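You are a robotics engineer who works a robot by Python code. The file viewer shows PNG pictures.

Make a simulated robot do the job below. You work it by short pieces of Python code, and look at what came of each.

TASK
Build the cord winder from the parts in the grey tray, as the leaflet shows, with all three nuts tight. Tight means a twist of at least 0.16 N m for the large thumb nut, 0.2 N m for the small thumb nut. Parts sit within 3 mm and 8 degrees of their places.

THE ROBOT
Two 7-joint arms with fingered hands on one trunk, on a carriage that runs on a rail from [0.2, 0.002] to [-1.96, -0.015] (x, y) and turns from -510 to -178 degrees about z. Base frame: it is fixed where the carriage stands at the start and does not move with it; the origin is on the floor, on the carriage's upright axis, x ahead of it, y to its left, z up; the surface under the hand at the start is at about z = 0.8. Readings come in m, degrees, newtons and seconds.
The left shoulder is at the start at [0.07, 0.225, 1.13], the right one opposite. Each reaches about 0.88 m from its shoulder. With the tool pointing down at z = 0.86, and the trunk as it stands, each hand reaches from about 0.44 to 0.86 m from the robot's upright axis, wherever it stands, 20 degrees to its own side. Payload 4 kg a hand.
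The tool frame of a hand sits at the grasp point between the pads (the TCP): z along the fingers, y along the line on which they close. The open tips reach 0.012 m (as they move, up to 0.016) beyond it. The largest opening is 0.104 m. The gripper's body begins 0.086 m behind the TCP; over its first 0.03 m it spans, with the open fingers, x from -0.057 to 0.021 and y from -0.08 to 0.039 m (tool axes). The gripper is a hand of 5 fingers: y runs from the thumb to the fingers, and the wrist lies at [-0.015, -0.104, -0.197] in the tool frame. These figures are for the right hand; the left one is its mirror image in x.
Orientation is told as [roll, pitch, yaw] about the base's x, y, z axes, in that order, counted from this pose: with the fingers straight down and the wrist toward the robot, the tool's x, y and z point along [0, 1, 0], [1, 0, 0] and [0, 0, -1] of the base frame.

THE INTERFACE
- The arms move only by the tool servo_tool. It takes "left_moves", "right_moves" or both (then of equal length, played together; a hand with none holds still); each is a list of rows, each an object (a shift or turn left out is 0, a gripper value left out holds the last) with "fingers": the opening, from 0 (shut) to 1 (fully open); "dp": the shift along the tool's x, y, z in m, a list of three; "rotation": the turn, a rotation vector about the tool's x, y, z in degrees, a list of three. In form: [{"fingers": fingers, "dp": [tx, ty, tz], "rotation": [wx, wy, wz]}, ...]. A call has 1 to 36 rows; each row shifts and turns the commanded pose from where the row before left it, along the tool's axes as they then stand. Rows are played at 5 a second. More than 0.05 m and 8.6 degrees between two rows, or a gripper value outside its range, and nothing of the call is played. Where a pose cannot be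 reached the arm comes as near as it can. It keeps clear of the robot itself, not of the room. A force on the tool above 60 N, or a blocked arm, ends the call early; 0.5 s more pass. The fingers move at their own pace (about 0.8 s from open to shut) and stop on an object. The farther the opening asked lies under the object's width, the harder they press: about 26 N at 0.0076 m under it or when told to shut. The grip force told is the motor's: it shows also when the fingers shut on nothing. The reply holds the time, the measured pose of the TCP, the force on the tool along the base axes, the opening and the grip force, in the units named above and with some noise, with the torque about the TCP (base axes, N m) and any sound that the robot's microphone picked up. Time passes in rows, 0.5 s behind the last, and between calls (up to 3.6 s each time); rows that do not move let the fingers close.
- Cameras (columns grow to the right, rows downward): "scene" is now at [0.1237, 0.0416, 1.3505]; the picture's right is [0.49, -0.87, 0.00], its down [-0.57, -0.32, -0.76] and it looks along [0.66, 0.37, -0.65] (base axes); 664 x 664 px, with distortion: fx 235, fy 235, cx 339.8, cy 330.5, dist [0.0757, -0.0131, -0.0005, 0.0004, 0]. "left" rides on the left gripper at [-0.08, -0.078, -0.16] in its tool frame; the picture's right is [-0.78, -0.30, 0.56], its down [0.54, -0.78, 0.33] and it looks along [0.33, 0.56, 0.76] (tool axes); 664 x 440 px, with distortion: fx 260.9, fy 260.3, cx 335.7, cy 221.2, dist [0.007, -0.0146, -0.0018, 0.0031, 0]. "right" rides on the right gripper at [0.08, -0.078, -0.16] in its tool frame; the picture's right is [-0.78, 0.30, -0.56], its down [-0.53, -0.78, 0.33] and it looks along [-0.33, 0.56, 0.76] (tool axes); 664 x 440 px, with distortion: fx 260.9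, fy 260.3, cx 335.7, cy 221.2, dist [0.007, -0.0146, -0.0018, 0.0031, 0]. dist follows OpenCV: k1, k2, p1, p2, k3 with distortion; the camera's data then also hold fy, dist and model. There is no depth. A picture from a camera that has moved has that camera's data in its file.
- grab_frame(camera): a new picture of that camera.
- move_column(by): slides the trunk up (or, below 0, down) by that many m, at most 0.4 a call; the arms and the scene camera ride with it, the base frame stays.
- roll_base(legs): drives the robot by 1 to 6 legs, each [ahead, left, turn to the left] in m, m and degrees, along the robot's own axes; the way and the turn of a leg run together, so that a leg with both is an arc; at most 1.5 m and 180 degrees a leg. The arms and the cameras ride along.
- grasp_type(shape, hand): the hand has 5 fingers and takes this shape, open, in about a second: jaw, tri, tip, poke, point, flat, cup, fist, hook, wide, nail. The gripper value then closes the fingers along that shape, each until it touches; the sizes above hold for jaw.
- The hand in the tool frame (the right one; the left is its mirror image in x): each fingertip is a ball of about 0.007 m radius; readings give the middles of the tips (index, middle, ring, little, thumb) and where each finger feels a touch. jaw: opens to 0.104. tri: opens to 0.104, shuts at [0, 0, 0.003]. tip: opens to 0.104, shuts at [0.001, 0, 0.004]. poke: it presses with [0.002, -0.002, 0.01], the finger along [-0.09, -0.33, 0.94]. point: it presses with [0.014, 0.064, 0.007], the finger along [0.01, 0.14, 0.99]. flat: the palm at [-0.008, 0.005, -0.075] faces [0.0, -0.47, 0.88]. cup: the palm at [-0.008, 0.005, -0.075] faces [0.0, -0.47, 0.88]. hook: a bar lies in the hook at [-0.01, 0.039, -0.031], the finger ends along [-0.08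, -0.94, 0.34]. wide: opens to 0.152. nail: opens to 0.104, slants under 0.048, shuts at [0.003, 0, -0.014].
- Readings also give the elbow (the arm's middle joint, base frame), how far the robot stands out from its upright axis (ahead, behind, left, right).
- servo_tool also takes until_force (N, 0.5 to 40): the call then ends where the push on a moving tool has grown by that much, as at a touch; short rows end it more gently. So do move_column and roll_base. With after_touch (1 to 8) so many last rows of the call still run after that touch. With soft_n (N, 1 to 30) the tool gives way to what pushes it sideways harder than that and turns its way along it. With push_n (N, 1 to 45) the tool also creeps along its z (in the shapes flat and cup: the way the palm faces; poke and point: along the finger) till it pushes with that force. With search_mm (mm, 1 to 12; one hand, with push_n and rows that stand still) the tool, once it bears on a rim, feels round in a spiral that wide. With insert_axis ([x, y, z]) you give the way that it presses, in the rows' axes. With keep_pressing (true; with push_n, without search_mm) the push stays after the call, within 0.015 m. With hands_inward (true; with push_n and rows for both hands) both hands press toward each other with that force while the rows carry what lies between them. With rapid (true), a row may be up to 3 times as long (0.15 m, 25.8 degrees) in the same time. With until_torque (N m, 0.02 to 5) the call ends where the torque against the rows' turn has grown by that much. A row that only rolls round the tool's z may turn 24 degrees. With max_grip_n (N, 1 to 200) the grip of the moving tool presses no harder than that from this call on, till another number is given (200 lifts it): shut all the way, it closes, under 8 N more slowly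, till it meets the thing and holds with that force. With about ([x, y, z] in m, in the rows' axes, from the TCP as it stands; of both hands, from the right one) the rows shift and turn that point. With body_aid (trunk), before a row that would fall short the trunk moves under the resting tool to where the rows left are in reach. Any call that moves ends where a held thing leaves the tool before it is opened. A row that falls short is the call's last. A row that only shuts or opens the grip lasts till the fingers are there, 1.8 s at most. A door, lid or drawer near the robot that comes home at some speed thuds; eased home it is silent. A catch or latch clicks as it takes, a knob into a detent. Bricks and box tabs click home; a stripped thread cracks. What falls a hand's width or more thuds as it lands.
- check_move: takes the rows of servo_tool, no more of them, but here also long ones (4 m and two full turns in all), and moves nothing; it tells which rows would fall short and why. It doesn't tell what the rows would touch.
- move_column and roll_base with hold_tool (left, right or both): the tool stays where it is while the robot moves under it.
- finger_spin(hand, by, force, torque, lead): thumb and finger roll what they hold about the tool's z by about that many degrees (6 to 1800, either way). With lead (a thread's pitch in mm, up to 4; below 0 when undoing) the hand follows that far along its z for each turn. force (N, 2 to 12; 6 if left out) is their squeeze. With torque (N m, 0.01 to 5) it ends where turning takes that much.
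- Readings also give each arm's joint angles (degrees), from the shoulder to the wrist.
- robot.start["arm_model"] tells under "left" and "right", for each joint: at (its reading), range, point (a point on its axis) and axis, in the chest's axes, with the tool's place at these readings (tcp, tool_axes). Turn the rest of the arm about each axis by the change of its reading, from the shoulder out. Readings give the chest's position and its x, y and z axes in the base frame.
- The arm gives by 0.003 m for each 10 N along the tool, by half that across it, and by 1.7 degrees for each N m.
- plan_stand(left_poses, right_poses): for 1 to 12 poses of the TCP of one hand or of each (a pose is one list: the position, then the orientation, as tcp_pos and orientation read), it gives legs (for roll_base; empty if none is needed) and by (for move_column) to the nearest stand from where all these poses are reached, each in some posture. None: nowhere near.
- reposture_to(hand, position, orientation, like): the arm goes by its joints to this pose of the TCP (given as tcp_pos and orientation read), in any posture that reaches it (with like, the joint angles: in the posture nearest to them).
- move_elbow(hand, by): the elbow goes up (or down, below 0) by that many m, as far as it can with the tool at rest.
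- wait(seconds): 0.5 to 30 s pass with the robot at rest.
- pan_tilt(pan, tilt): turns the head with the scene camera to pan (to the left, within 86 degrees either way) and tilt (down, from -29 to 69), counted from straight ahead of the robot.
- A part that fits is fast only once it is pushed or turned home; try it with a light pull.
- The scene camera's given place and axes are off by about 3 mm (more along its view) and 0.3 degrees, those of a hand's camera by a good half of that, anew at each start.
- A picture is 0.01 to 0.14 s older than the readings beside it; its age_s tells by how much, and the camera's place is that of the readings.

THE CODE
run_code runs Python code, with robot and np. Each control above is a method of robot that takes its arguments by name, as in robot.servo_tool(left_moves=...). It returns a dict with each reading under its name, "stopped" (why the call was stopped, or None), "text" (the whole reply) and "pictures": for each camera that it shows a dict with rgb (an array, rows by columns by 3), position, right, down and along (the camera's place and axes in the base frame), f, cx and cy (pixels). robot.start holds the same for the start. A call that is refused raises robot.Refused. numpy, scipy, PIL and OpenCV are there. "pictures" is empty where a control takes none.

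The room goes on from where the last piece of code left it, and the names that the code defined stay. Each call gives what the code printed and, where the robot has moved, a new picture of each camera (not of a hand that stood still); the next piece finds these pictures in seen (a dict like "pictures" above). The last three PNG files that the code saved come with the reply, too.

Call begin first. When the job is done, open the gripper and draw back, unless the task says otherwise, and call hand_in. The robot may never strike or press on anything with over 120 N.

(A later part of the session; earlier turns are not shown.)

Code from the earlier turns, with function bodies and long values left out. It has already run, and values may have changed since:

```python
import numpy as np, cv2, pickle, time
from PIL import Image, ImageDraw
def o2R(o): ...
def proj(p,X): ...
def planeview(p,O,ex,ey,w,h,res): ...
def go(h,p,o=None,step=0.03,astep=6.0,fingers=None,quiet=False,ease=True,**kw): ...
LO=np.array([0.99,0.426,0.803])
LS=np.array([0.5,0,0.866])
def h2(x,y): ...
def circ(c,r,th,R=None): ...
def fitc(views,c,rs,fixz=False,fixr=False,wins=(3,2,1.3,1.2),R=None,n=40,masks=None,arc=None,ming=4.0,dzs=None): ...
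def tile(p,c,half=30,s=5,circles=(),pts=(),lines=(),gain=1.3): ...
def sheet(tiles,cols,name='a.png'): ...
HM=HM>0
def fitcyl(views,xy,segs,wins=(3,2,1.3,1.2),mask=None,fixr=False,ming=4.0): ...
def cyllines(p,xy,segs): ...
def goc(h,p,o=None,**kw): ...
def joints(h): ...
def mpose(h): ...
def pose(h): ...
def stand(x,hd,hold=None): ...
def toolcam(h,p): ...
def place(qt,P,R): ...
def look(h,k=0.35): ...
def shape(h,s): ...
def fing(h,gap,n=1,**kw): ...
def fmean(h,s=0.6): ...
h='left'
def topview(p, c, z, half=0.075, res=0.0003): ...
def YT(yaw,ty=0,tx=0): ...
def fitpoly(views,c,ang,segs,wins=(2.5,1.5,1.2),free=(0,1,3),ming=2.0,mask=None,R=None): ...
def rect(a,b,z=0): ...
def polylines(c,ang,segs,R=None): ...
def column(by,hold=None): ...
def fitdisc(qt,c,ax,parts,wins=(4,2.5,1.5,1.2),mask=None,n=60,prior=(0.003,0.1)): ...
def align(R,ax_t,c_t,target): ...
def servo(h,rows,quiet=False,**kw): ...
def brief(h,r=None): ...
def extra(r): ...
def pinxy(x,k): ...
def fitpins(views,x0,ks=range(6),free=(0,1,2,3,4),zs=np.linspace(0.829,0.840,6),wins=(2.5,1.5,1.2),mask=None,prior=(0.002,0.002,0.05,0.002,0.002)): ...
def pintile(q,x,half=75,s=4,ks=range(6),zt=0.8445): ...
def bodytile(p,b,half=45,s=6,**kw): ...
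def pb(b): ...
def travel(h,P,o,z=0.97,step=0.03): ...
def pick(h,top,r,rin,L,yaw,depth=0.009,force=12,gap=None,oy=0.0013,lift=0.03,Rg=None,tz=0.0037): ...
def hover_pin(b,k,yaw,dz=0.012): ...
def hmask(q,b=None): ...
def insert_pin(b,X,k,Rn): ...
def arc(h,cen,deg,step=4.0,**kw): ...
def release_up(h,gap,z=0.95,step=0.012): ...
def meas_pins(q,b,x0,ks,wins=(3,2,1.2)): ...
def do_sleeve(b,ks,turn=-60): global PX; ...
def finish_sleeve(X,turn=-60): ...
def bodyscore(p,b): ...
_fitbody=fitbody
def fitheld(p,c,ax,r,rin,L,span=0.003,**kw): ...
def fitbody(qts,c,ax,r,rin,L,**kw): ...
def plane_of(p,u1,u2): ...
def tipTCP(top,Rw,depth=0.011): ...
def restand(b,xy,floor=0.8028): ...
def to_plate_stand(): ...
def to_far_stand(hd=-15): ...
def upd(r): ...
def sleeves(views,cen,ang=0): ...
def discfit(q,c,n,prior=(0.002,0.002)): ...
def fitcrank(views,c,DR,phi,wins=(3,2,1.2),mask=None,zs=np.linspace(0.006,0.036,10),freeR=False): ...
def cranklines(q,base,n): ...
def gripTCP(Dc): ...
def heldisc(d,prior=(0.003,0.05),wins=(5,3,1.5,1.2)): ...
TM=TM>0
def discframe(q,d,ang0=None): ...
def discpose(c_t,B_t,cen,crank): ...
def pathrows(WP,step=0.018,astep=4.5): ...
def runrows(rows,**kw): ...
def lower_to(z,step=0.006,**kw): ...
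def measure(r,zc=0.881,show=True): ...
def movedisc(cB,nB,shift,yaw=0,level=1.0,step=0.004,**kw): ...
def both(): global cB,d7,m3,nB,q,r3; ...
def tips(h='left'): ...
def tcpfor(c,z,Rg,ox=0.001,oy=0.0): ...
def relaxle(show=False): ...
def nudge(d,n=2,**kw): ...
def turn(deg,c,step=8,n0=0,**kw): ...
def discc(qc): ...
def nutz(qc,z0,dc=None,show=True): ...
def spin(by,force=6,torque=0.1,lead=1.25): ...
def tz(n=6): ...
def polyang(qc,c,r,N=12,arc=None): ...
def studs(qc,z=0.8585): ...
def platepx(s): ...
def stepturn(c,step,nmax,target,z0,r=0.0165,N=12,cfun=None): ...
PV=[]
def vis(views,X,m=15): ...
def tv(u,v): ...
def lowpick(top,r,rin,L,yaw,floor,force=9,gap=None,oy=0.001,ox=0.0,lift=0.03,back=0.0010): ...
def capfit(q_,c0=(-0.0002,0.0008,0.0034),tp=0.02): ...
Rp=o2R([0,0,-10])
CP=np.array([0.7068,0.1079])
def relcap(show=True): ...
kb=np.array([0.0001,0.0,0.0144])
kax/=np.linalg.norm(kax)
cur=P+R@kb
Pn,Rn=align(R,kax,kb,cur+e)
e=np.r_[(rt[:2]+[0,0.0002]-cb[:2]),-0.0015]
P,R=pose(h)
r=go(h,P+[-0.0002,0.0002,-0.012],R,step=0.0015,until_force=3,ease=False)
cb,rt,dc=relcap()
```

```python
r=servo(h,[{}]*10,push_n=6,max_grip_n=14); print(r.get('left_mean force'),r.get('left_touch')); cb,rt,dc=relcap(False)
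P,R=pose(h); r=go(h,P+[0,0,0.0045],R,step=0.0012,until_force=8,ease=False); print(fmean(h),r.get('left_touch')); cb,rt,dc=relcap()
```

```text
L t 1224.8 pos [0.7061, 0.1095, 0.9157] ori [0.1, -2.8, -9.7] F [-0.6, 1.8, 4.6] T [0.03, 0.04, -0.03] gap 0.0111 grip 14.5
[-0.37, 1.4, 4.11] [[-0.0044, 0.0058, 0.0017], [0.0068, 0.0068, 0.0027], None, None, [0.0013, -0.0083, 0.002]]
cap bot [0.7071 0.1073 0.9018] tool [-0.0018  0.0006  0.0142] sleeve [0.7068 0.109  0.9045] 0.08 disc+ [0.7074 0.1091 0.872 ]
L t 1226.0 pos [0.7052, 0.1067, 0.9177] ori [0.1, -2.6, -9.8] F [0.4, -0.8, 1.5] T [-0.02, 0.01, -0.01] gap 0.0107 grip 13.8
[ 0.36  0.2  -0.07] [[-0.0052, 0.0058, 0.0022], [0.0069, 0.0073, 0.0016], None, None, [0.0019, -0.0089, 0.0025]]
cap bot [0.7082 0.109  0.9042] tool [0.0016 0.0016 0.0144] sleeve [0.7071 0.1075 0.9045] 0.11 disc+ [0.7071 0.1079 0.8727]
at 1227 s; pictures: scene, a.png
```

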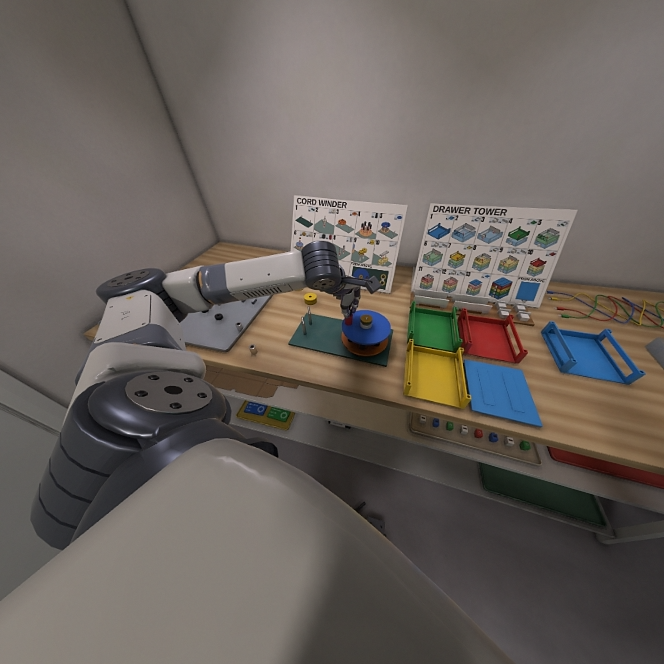

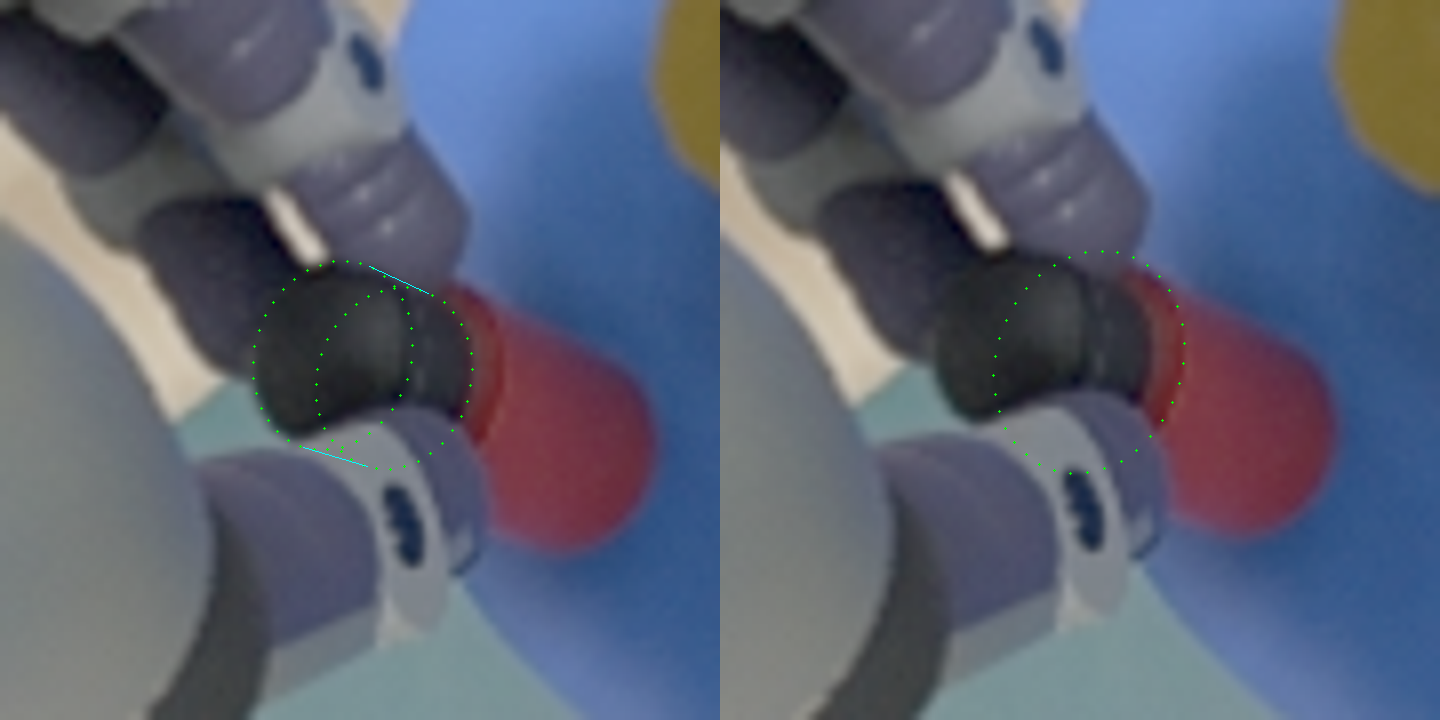

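```python
q_0=look(h)
P,R=pose(h); r=go(h,P+[0,0,0.003],R,step=0.0012,until_force=4,ease=False); print(fmean(h),r.get('left_touch')); q_1=look(h)
print(discc(q_0),discc(q_1),q_0['tcp'],q_1['tcp'])
sheet([tile(p['tool'],[0,0,0.015],45,8,gain=1.8) for p in (q_0,q_1)],2)
```

```text
L t 1227.6 pos [0.7059, 0.1079, 0.9194] ori [0.1, -2.6, -9.8] F [0.2, -0.1, -0.1] T [0.0, 0.01, 0.0] gap 0.0107 grip 13.6
[-0.05 -0.07 -0.09] [[-0.0054, 0.0063, 0.0022], [0.0073, 0.0068, 0.0017], None, None, [0.0013, -0.0088, 0.0021]]
[0.7086 0.0561 0.8728] [0.7084 0.0563 0.8726] [0.7057 0.1078 0.9185] [0.7055 0.108  0.9209]
at 1228 s; pictures: scene, a.png
```

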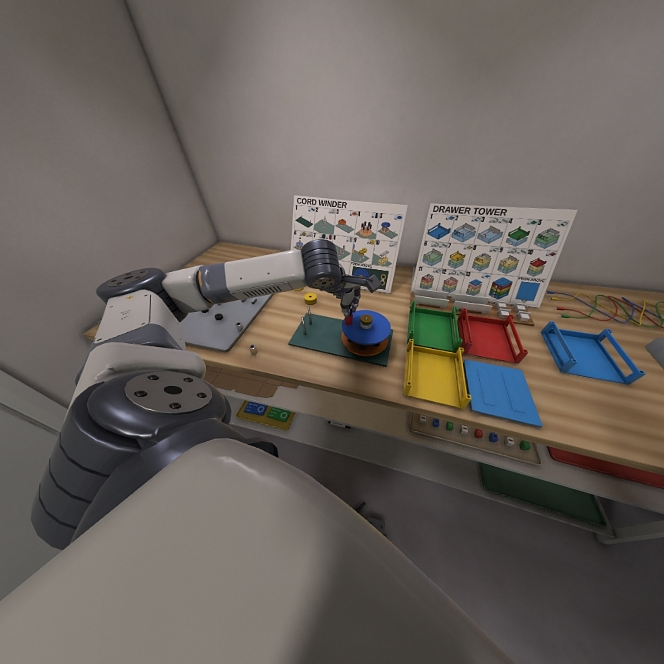

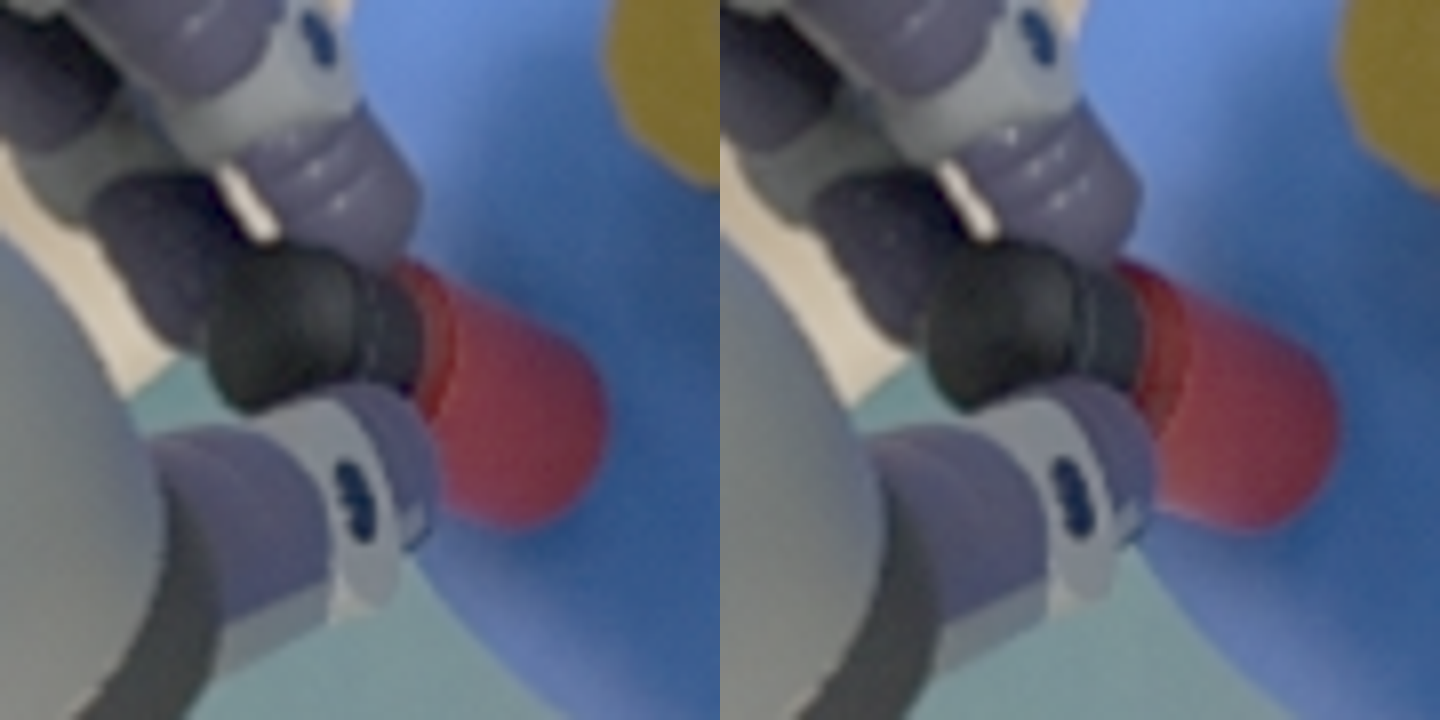

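```python
P,R=pose(h); r=go(h,P+[0,0,-0.007],R,step=0.0015,until_force=2.5,ease=False)
release_up(h,0.034,z=0.965); ca=look(h)
goc(h,[0.71,0.14,0.96],[0,-25,-60],quiet=True); cb_=look(h)
goc(h,[0.74,0.26,0.98],[0,0,-10],quiet=True)
goc(h,[0.80,0.36,0.98],[0,-20,-5],quiet=True); lv=look(h)
sheet([tile(p,[0.7066,0.108,0.90],36,8,gain=1.7) for p in (ca,cb_)],2)
def leaf(p,u0,v0,w,hh,res=0.0002):
    return planeview(p,np.array(LO)+np.array([0,-u0,0])+np.array(LS)*v0,[0,-1,0],-np.array(LS),w,hh,res)
Image.fromarray(leaf(lv,0,0.30,0.42,0.30,0.0003)).save('b.png')
```

```text
L t 1229.9 pos [0.7048, 0.1085, 0.9156] ori [0.1, -2.6, -9.8] F [0.4, 0.7, -0.6] T [0.03, -0.01, 0.02] gap 0.0106 grip 14.1
  > stopped in row 5 (left hand): FORCE
L t 1235.1 pos [0.7051, 0.1085, 0.9659] ori [0.1, -2.6, -9.8] F [0.4, 0.8, -0.3] T [-0.01, 0.01, 0.03] gap 0.035 grip 0.2
at 1243 s; pictures: scene, left, a.png, b.png
```

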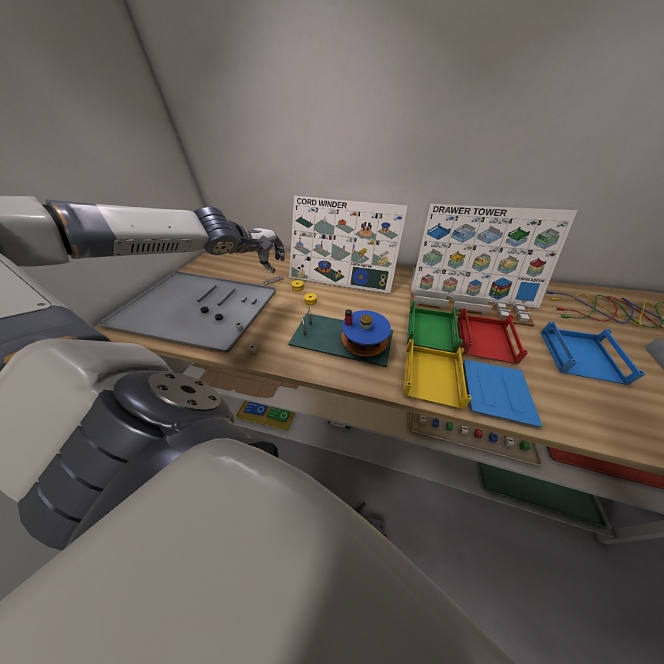

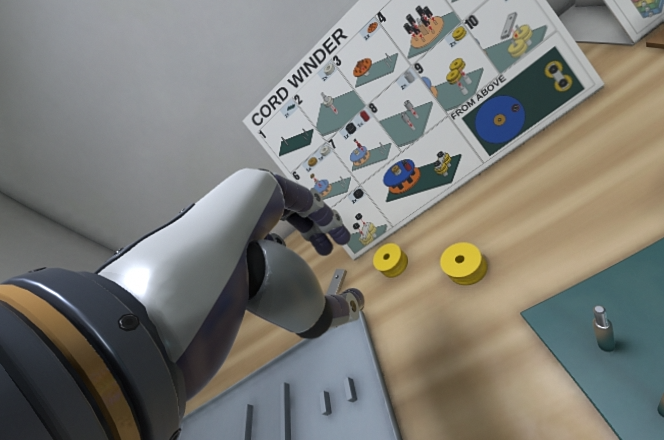

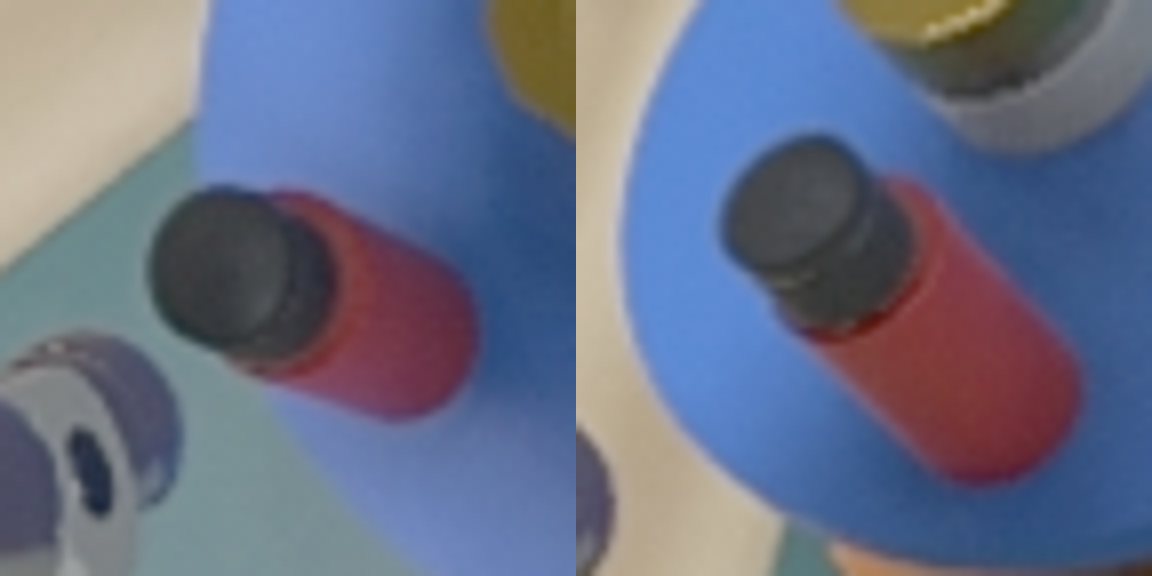

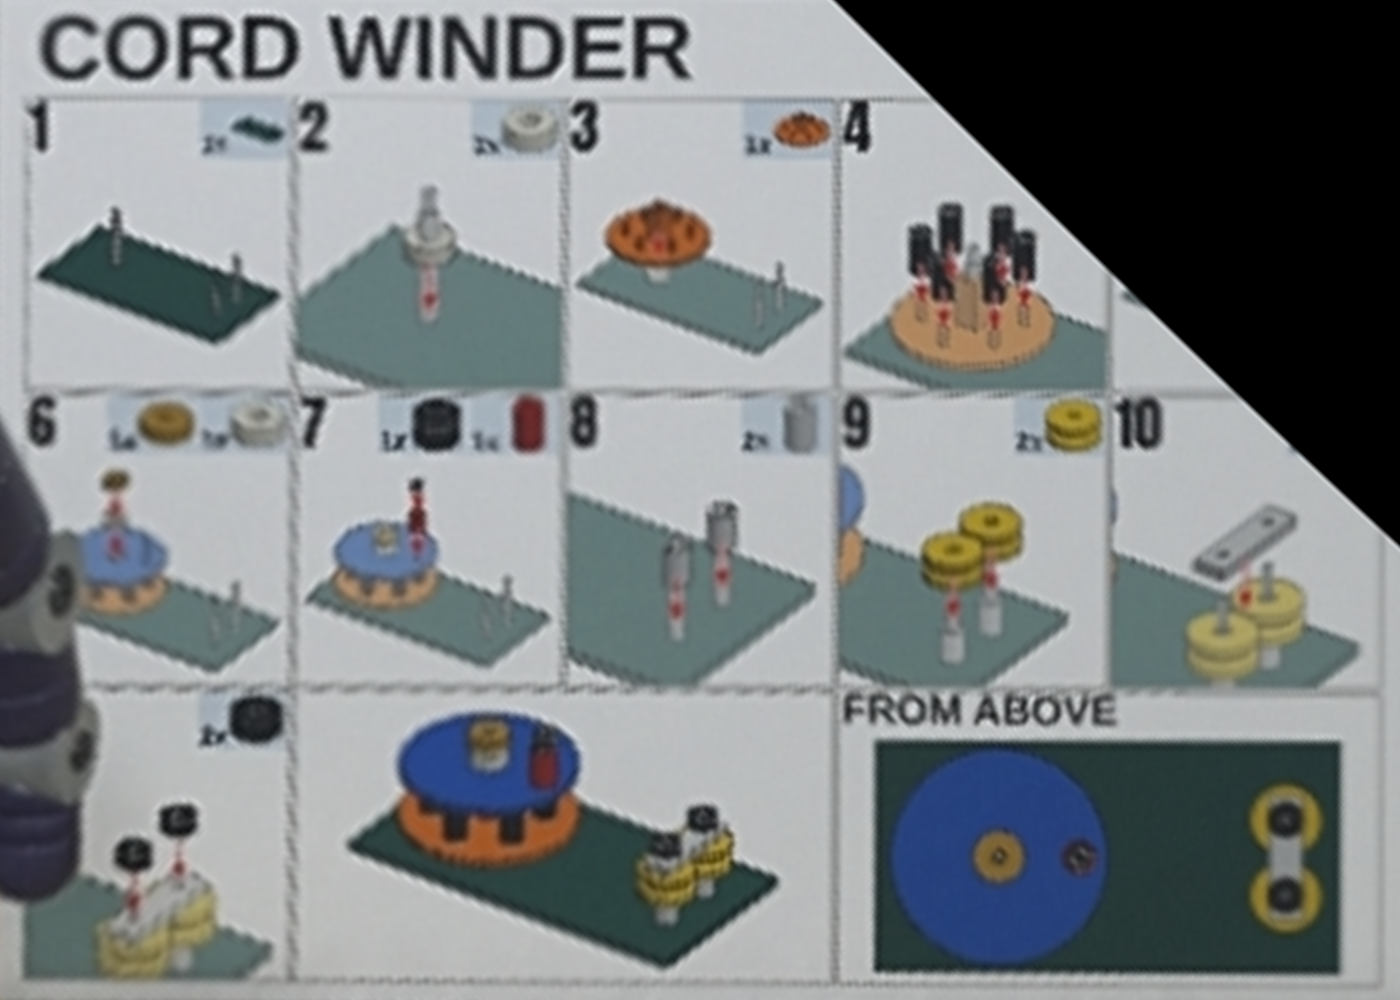

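```python
goc(h,[0.74,0.22,0.98],[0,0,-10],quiet=True)
Rp=o2R([0,0,-10]); goc(h,[0.7066,0.1082,0.965],Rp,quiet=True); c0v=look(h)
def capz(qv):
    dc=discc(qv); b=_fitbody(qv,[0.7066,0.108,0.9165],[0,0,1],0.0089,None,0.011,wins=(3,2,1.3),tprior=0.001,zprior=0.0001)
    rs=fitc([qv],[0.7066,0.108,0.8725],[0.0109],fixz=True,fixr=True,wins=(2,1.3),arc=(140,290))
    print('cap',b['c'],b['med'],'sleeve foot',rs[0],'rel',((b['c']-rs[0])*1000).round(2),'disc',dc); return b
b0=capz(c0v)
r=fing(h,0,2,max_grip_n=8); print(r['left_fingertips'])
go(h,[0.7066,0.1082,0.94],Rp,step=0.008,quiet=True,until_force=2)
r=go(h,[0.7066,0.1082,0.92],Rp,step=0.002,until_force=2); print(r.get('left_touch'))
sheet([bodytile(c0v,b0,40,8,gain=1.7),tile(look(h),[0.7066,0.108,0.915],40,8,gain=1.7)],2)
```

```text
cap [0.7067 0.1084 0.9165] 0.13 sleeve foot [0.7064 0.1073 0.8725] rel [ 0.23  1.09 44.  ] disc [0.7082 0.0557 0.8727]
L t 1248.6 pos [0.7071, 0.1083, 0.9653] ori [-0.1, 0.0, -9.9] F [0.7, -0.2, 0.2] T [-0.02, 0.0, -0.01] gap 0.0 grip 7.9
[[-0.0082, 0.0031, 0.0048], [0.0091, 0.0019, 0.0026], [0.0248, -0.0071, -0.0588], [0.0358, -0.0079, -0.065], [0.0001, -0.0052, 0.0024]]
L t 1252.4 pos [0.7066, 0.108, 0.932] ori [-0.1, 0.0, -10.0] F [1.0, -0.3, -0.5] T [-0.01, 0.0, 0.02] gap 0.0 grip 7.9
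  > stopped in row 8 (left hand): FORCE
None
at 1252 s; pictures: scene, left, a.png
```

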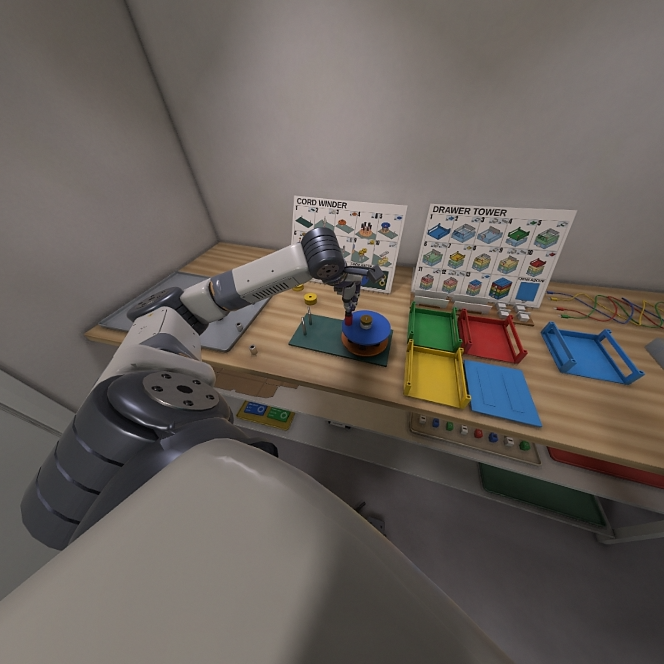

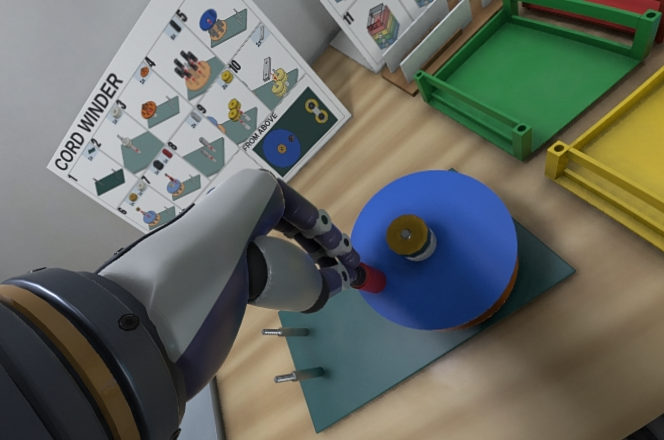

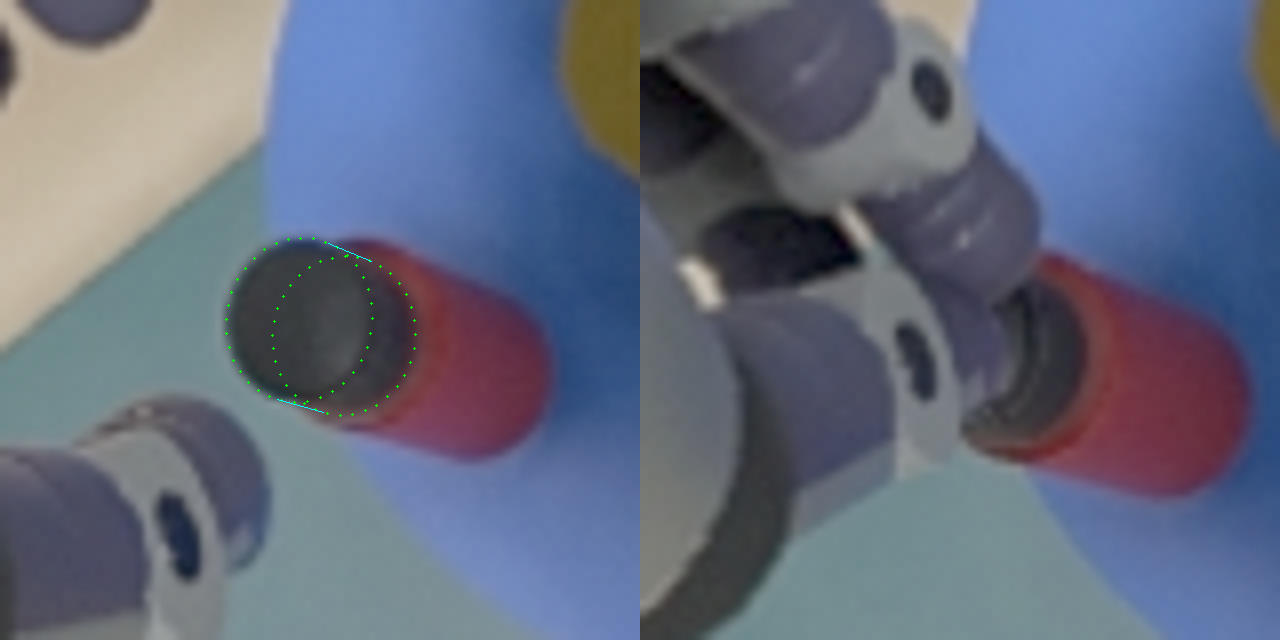

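```python
T_=[tile(look(h),[0.7066,0.108,0.91],40,6,gain=1.7)]
for f_ in (10,18):
    r=servo(h,[{}]*10,push_n=f_); print(r.get('left_mean force'),r.get('left_touch'),r['left_fingertips']); qv=look(h); print(discc(qv)); T_.append(tile(qv,[0.7066,0.108,0.91],40,6,gain=1.7))
P,R=mpose(h); go(h,P+[0,0,0.012],R,step=0.003,quiet=True); fing(h,0.034,1,quiet=True)
goc(h,[0.7066,0.1082,0.965],Rp,step=0.01,quiet=True); c1v=look(h); b1=capz(c1v)
sheet(T_+[tile(c0v,[0.7066,0.108,0.91],30,8,gain=1.7),tile(c1v,[0.7066,0.108,0.91],30,8,gain=1.7)],3)
```

```text
L t 1254.5 pos [0.7074, 0.1072, 0.9305] ori [-0.1, -0.2, -9.9] F [-0.1, 0.6, 10.5] T [0.02, 0.07, 0.03] gap 0.0 grip 5.4
[-0.18, 0.94, 7.97] None [[-0.0076, 0.0012, 0.0042], [0.0085, 0.0012, 0.0023], [0.025, -0.0055, -0.0627], [0.0362, -0.0072, -0.067], [-0.0004, -0.0066, 0.0019]]
[0.7086 0.0562 0.8728]
L t 1256.7 pos [0.7075, 0.1075, 0.9301] ori [-0.1, -0.5, -9.8] F [-0.5, 1.0, 18.0] T [0.08, 0.12, -0.01] gap 0.0 grip 5.1
[-0.39, 1.7, 16.88] [None, [0.0059, -0.0021, 0.0074], None, None, [0.0018, -0.0069, 0.0077]] [[-0.0076, 0.0012, 0.0042], [0.0085, 0.0008, 0.0016], [0.025, -0.0055, -0.0627], [0.0362, -0.0072, -0.067], [-0.0011, -0.0064, 0.0019]]
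[0.7084 0.0563 0.8732]
cap [0.7056 0.1067 0.9165] 0.14 sleeve foot [0.7066 0.108  0.8725] rel [-0.98 -1.28 44.  ] disc [0.7071 0.0569 0.8728]
at 1262 s; pictures: scene, left, a.png
```

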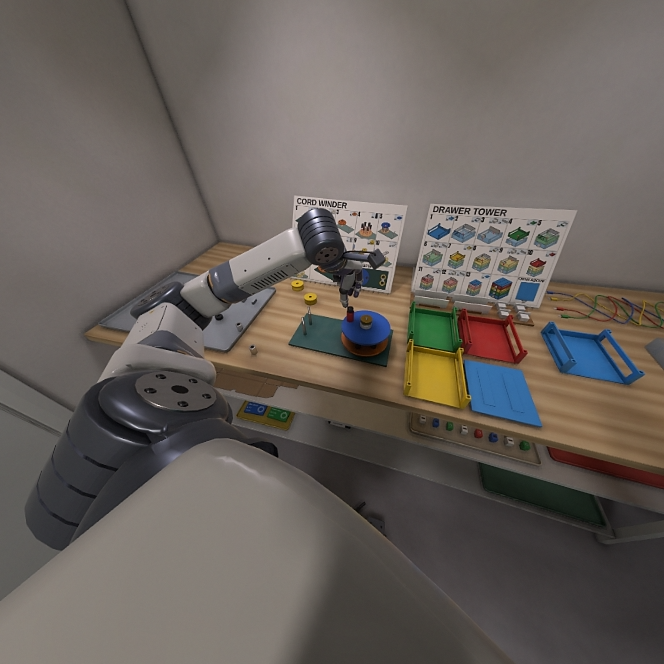

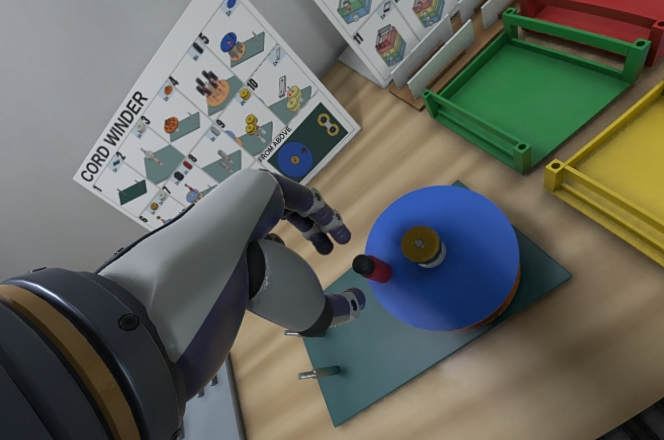

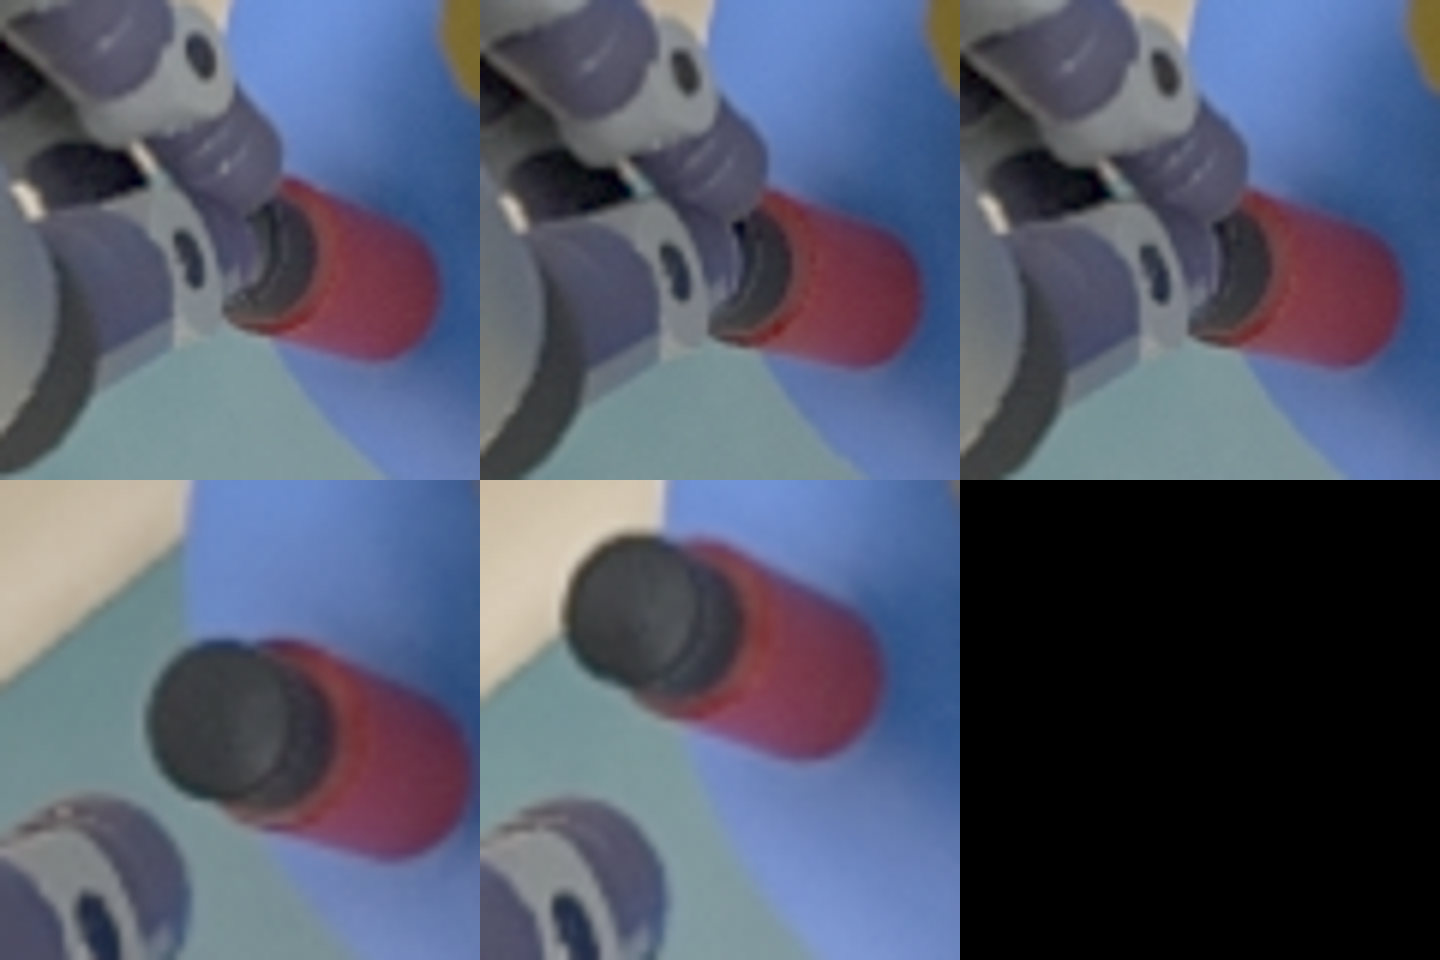

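```python
def crankang(qv,guess,show=True):
    dc=discc(qv); best=None
    for a in np.arange(guess-24,guess+25,3.0):
        c=dc+[0.052*np.cos(np.radians(a)),0.052*np.sin(np.radians(a)),0.032]
        X=np.vstack([circ(c-[0,0,dz],0.0075,np.linspace(0,6.28,12)) for dz in (0.012,0.02,0.028)]); uv=proj(qv,X).round().astype(int)
        px=qv['rgb'][np.clip(uv[:,1],0,439),np.clip(uv[:,0],0,663)].astype(float); sc=np.mean(px[:,0]/(px.sum(1)+1))
        if best is None or sc>best[0]: best=(sc,c)
    c=best[1]; v=qv['position']-c; az=np.degrees(np.arctan2(v[1],v[0]))
    f=fitc([qv],np.r_[c[:2],dc[2]],[0.0109],fixz=True,fixr=True,wins=(4,3,2,1.3),arc=(az-85,az+85))
    d=f[0]-dc; a=np.degrees(np.arctan2(d[1],d[0])); print('crank',round(a,1),'r',round(np.hypot(*d[:2])*1000,1),f[0],f[2],'disc',dc)
    if show: sheet([tile(qv,f[0]+[0,0,0.02],45,8,circles=[(f[0],0.0109)])],1)
    return a,f[0],dc
crankang(c0v,90); crankang(c1v,80); fmean(h,2); c2v=look(h); a,cpos,dc=crankang(c2v,78)
```

```text
crank 92.0 r 51.6 [0.7064 0.1073 0.8727] 0.05 disc [0.7082 0.0557 0.8727]
crank 74.0 r 51.7 [0.7214 0.1066 0.8728] 0.04 disc [0.7071 0.0569 0.8728]
crank 74.0 r 51.6 [0.7213 0.1067 0.873 ] 0.05 disc [0.7071 0.0571 0.873 ]
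at 1264 s; pictures: scene, a.png
```

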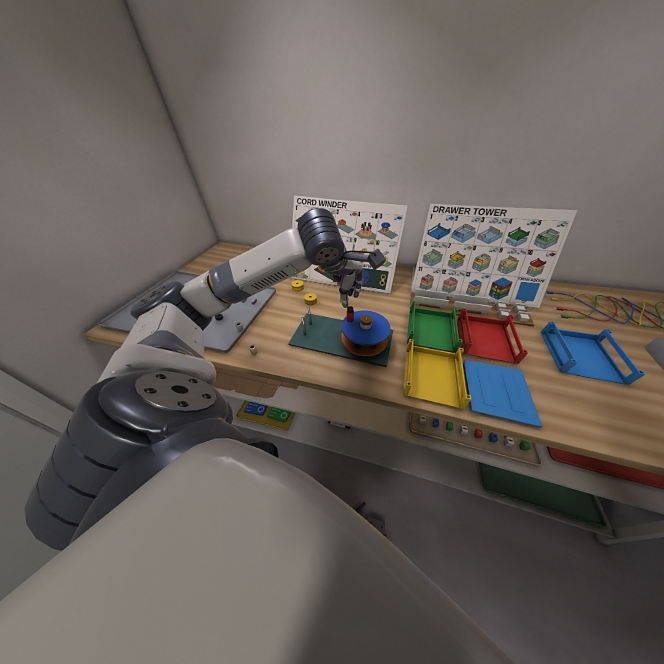

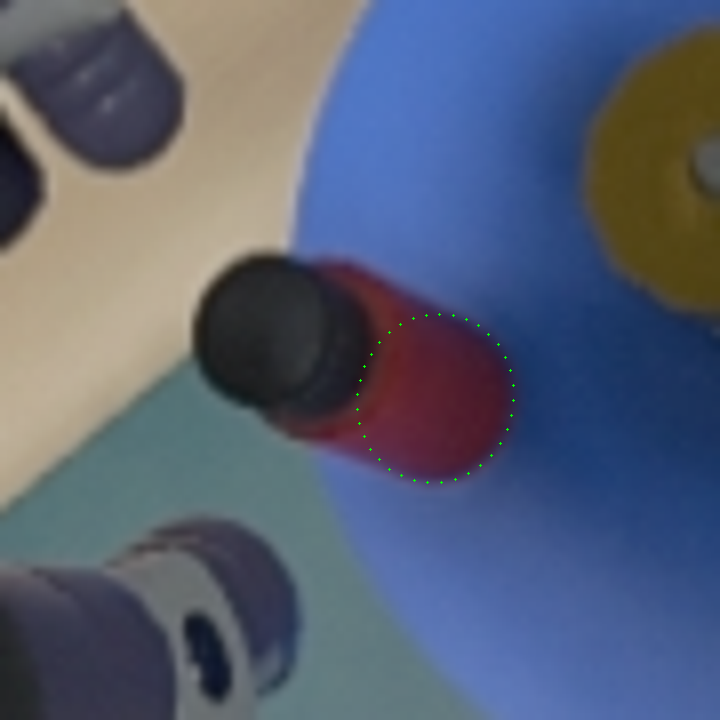

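```python
Rp=o2R([0,0,-16])
go(h,np.r_[cpos[:2],0.94],Rp,step=0.01,quiet=True); a,cpos,dc=crankang(look(h),75,False)
go(h,np.r_[cpos[:2]+[0,0.0003],0.9185],Rp,step=0.005,until_force=2.5)
fing(h,0,1,max_grip_n=10,quiet=True); r=servo(h,[{}]*3); print(r.get('left_touch')); q_0=look(h)
P,R=pose(h); r=go(h,P+[0,0,0.004],R,step=0.0012,until_force=4,ease=False); print(fmean(h),r.get('left_touch')); q_1=look(h)
sheet([tile(p['tool'],[0,0,0.015],45,8,gain=1.8) for p in (q_0,q_1)],2)
```

```text
crank 74.0 r 51.7 [0.7222 0.1071 0.8724] 0.06 disc [0.708  0.0574 0.8724]
L t 1267.6 pos [0.7233, 0.1074, 0.9189] ori [0.3, -0.1, -16.3] F [-0.6, 0.3, -0.2] T [0.0, 0.01, 0.01] gap 0.0344 grip 0.0
L t 1270.2 pos [0.7212, 0.1069, 0.9178] ori [0.1, -0.1, -16.0] F [-1.1, 0.2, -1.3] T [0.02, 0.02, -0.02] gap 0.0108 grip 7.3
[[-0.0042, 0.0064, 0.0025], [0.0057, 0.009, 0.001], None, None, [-0.0004, -0.0079, 0.0023]]
L t 1271.6 pos [0.7224, 0.1072, 0.9203] ori [0.1, -0.1, -16.0] F [-0.6, -0.5, -0.5] T [0.03, -0.03, 0.01] gap 0.0094 grip 8.4
[-0.38 -0.35 -1.21] [[-0.0054, 0.0061, 0.0025], [0.0063, 0.0079, 0.0065], None, None, [0.0007, -0.0072, 0.0025]]
at 1272 s; pictures: scene, left, a.png
```

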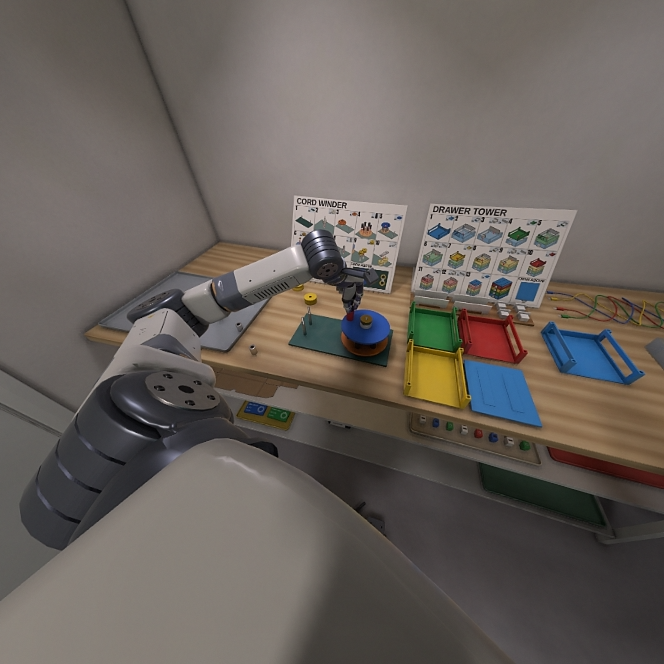

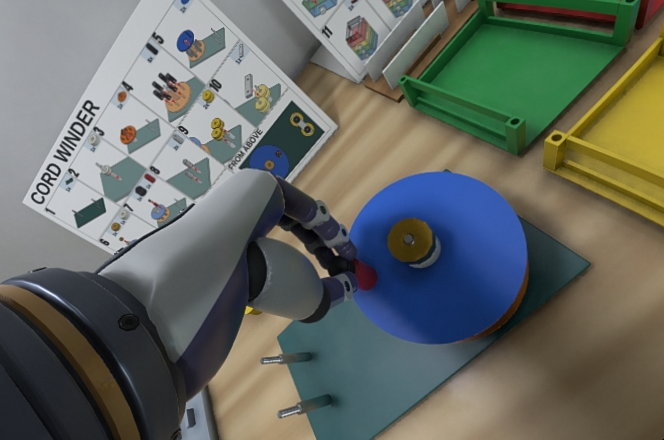

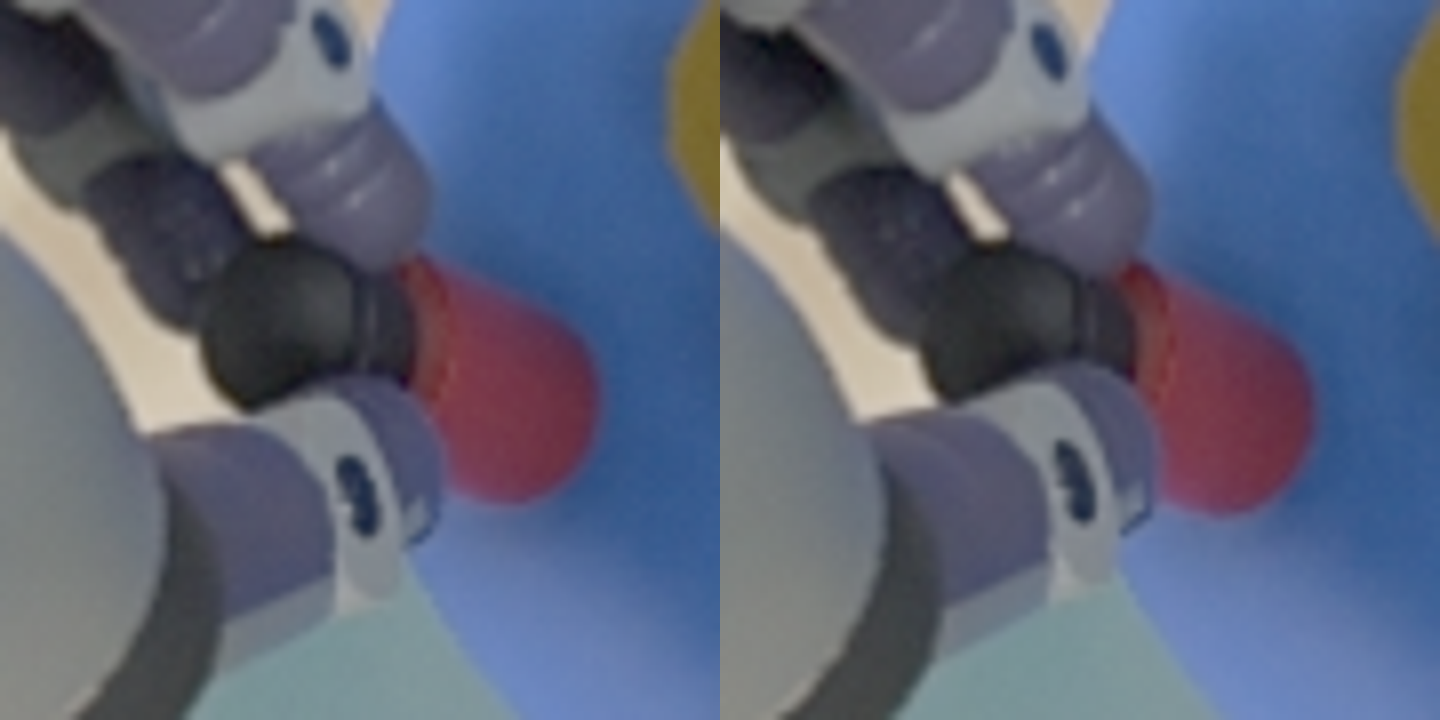

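```python
P,R=pose(h); r=go(h,P+[0,0,-0.0042],R,step=0.0012,ease=False); print(fmean(h))
qv=look(h); dd=fitdisc(qv,[0.708,0.0565,0.872],[0,0,1],[(0.070,0)],wins=(5,3,1.5,1.2),n=120,prior=(0.005,0.1),mask=TM); print(dd[0],np.degrees(np.arcsin(dd[1][:2,2])))
a,cpos,dc=crankang(qv,75,False)
P,R=pose(h); ab=R.T@(np.r_[dc[:2],P[2]]-P); da=88.7-a
r=servo(h,[{'rotation':[0,0,-da/10]}]*10+[{}]*2,about=[float(x) for x in ab],until_force=5); print(fmean(h))
a,cpos,dc=crankang(look(h),88)
```

```text
L t 1273.3 pos [0.7224, 0.1071, 0.9179] ori [0.2, -0.1, -16.0] F [0.8, -0.2, -0.9] T [0.01, 0.0, -0.04] gap 0.009 grip 10.2
[ 0.06  0.14 -0.06]
[0.7087 0.058  0.8723] [-0.0809  0.1547]
crank 73.4 r 51.8 [0.7234 0.1076 0.8724] 0.05 disc [0.7087 0.058  0.8724]
L t 1276.5 pos [0.7096, 0.1081, 0.9176] ori [-0.2, -0.2, -0.8] F [-0.8, 0.3, -0.1] T [0.02, -0.02, 0.02] gap 0.0086 grip 7.0
[-0.09 -0.26 -0.06]
crank 87.7 r 51.9 [0.7102 0.1091 0.872 ] 0.04 disc [0.7081 0.0572 0.872 ]
at 1277 s; pictures: scene, left, a.png
```

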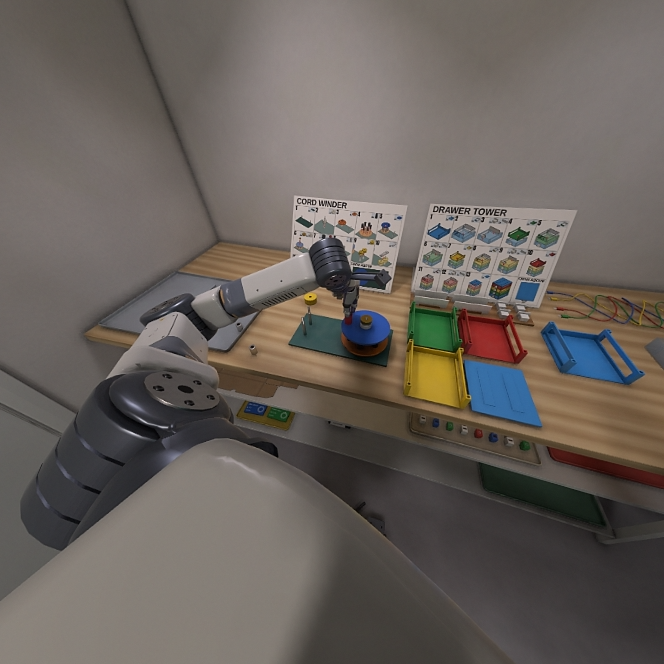

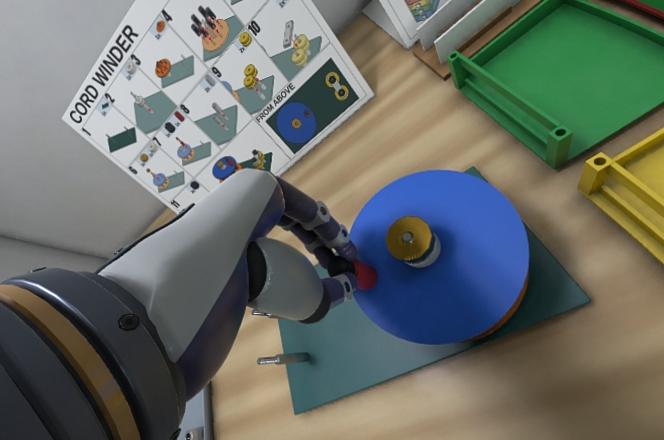

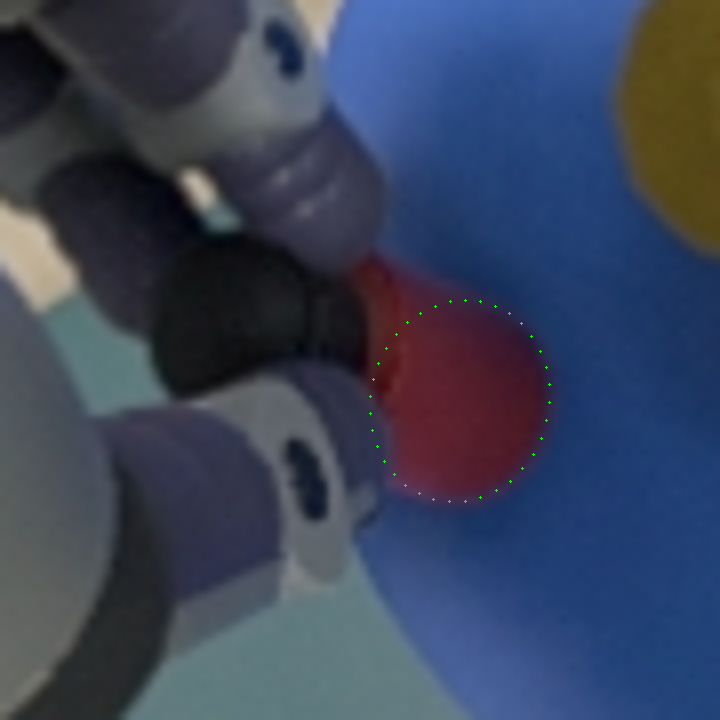

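```python
servo(h,[{'fingers':g/0.104} for g in (0.014,0.018,0.022,0.027,0.034)]+[{}],quiet=True)
P,R=pose(h); go(h,P+[0,0,0.02],R,step=0.005,quiet=True); go(h,P+[0,0,0.05],R,step=0.012,quiet=True)
a,cpos,dc=crankang(look(h),88,False)
SVV=[]
for P_,yaw in (([0.715,0.24,0.95],-10),([0.715,0.24,0.93],-60),([0.715,0.25,0.93],25),([0.76,0.30,0.93],-5)):
    goc(h,P_,[0,0,yaw],quiet=True); SVV.append(look(h))
joints(h)
STUD={}
T_=[]
for nm,xy in (('far',(0.7363,0.2404)),('near',(0.6888,0.2413))):
    V=vis(SVV+PV,np.r_[xy,0.86]); segs=[(0.005,0.815,0.855),(0.003,0.861,0.878)]
    f=fitcyl(V,xy,segs,wins=(3,2,1.3,1.2),mask=HM); tp=fitc(V,np.r_[f[0],0.881],[0.0025],wins=(3,2,1.3),masks=[HM]*len(V)); print(nm,len(V),f,tp); STUD[nm]=(f,tp)
    T_+=[tile(p,np.r_[f[0],0.86],36,5,lines=cyllines(p,f[0],segs),circles=[(tp[0],tp[1][0])]) for p in V[:4]]
sheet(T_,4)
```

```text
crank 87.6 r 51.6 [0.7107 0.1088 0.8723] 0.05 disc [0.7085 0.0572 0.8723]
   j [17.1, 103.5, -28.7, 104.7, 76.6, -45.2, 40.3] elbow [0.3851, 0.478, 1.2014] out [0.538, 2.105, 0.62, 1.088]
far 9 (array([0.7372, 0.2412]), array([0.0049, 0.0018]), 0.28, 337) (array([0.737 , 0.2415, 0.8809]), array([0.002]), 0.26, 352)
near 10 (array([0.6883, 0.242 ]), array([0.0048, 0.0024]), 0.28, 343) (array([0.6879, 0.2425, 0.8811]), array([0.0021]), 0.35, 379)
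at 1294 s; pictures: scene, left, a.png
```

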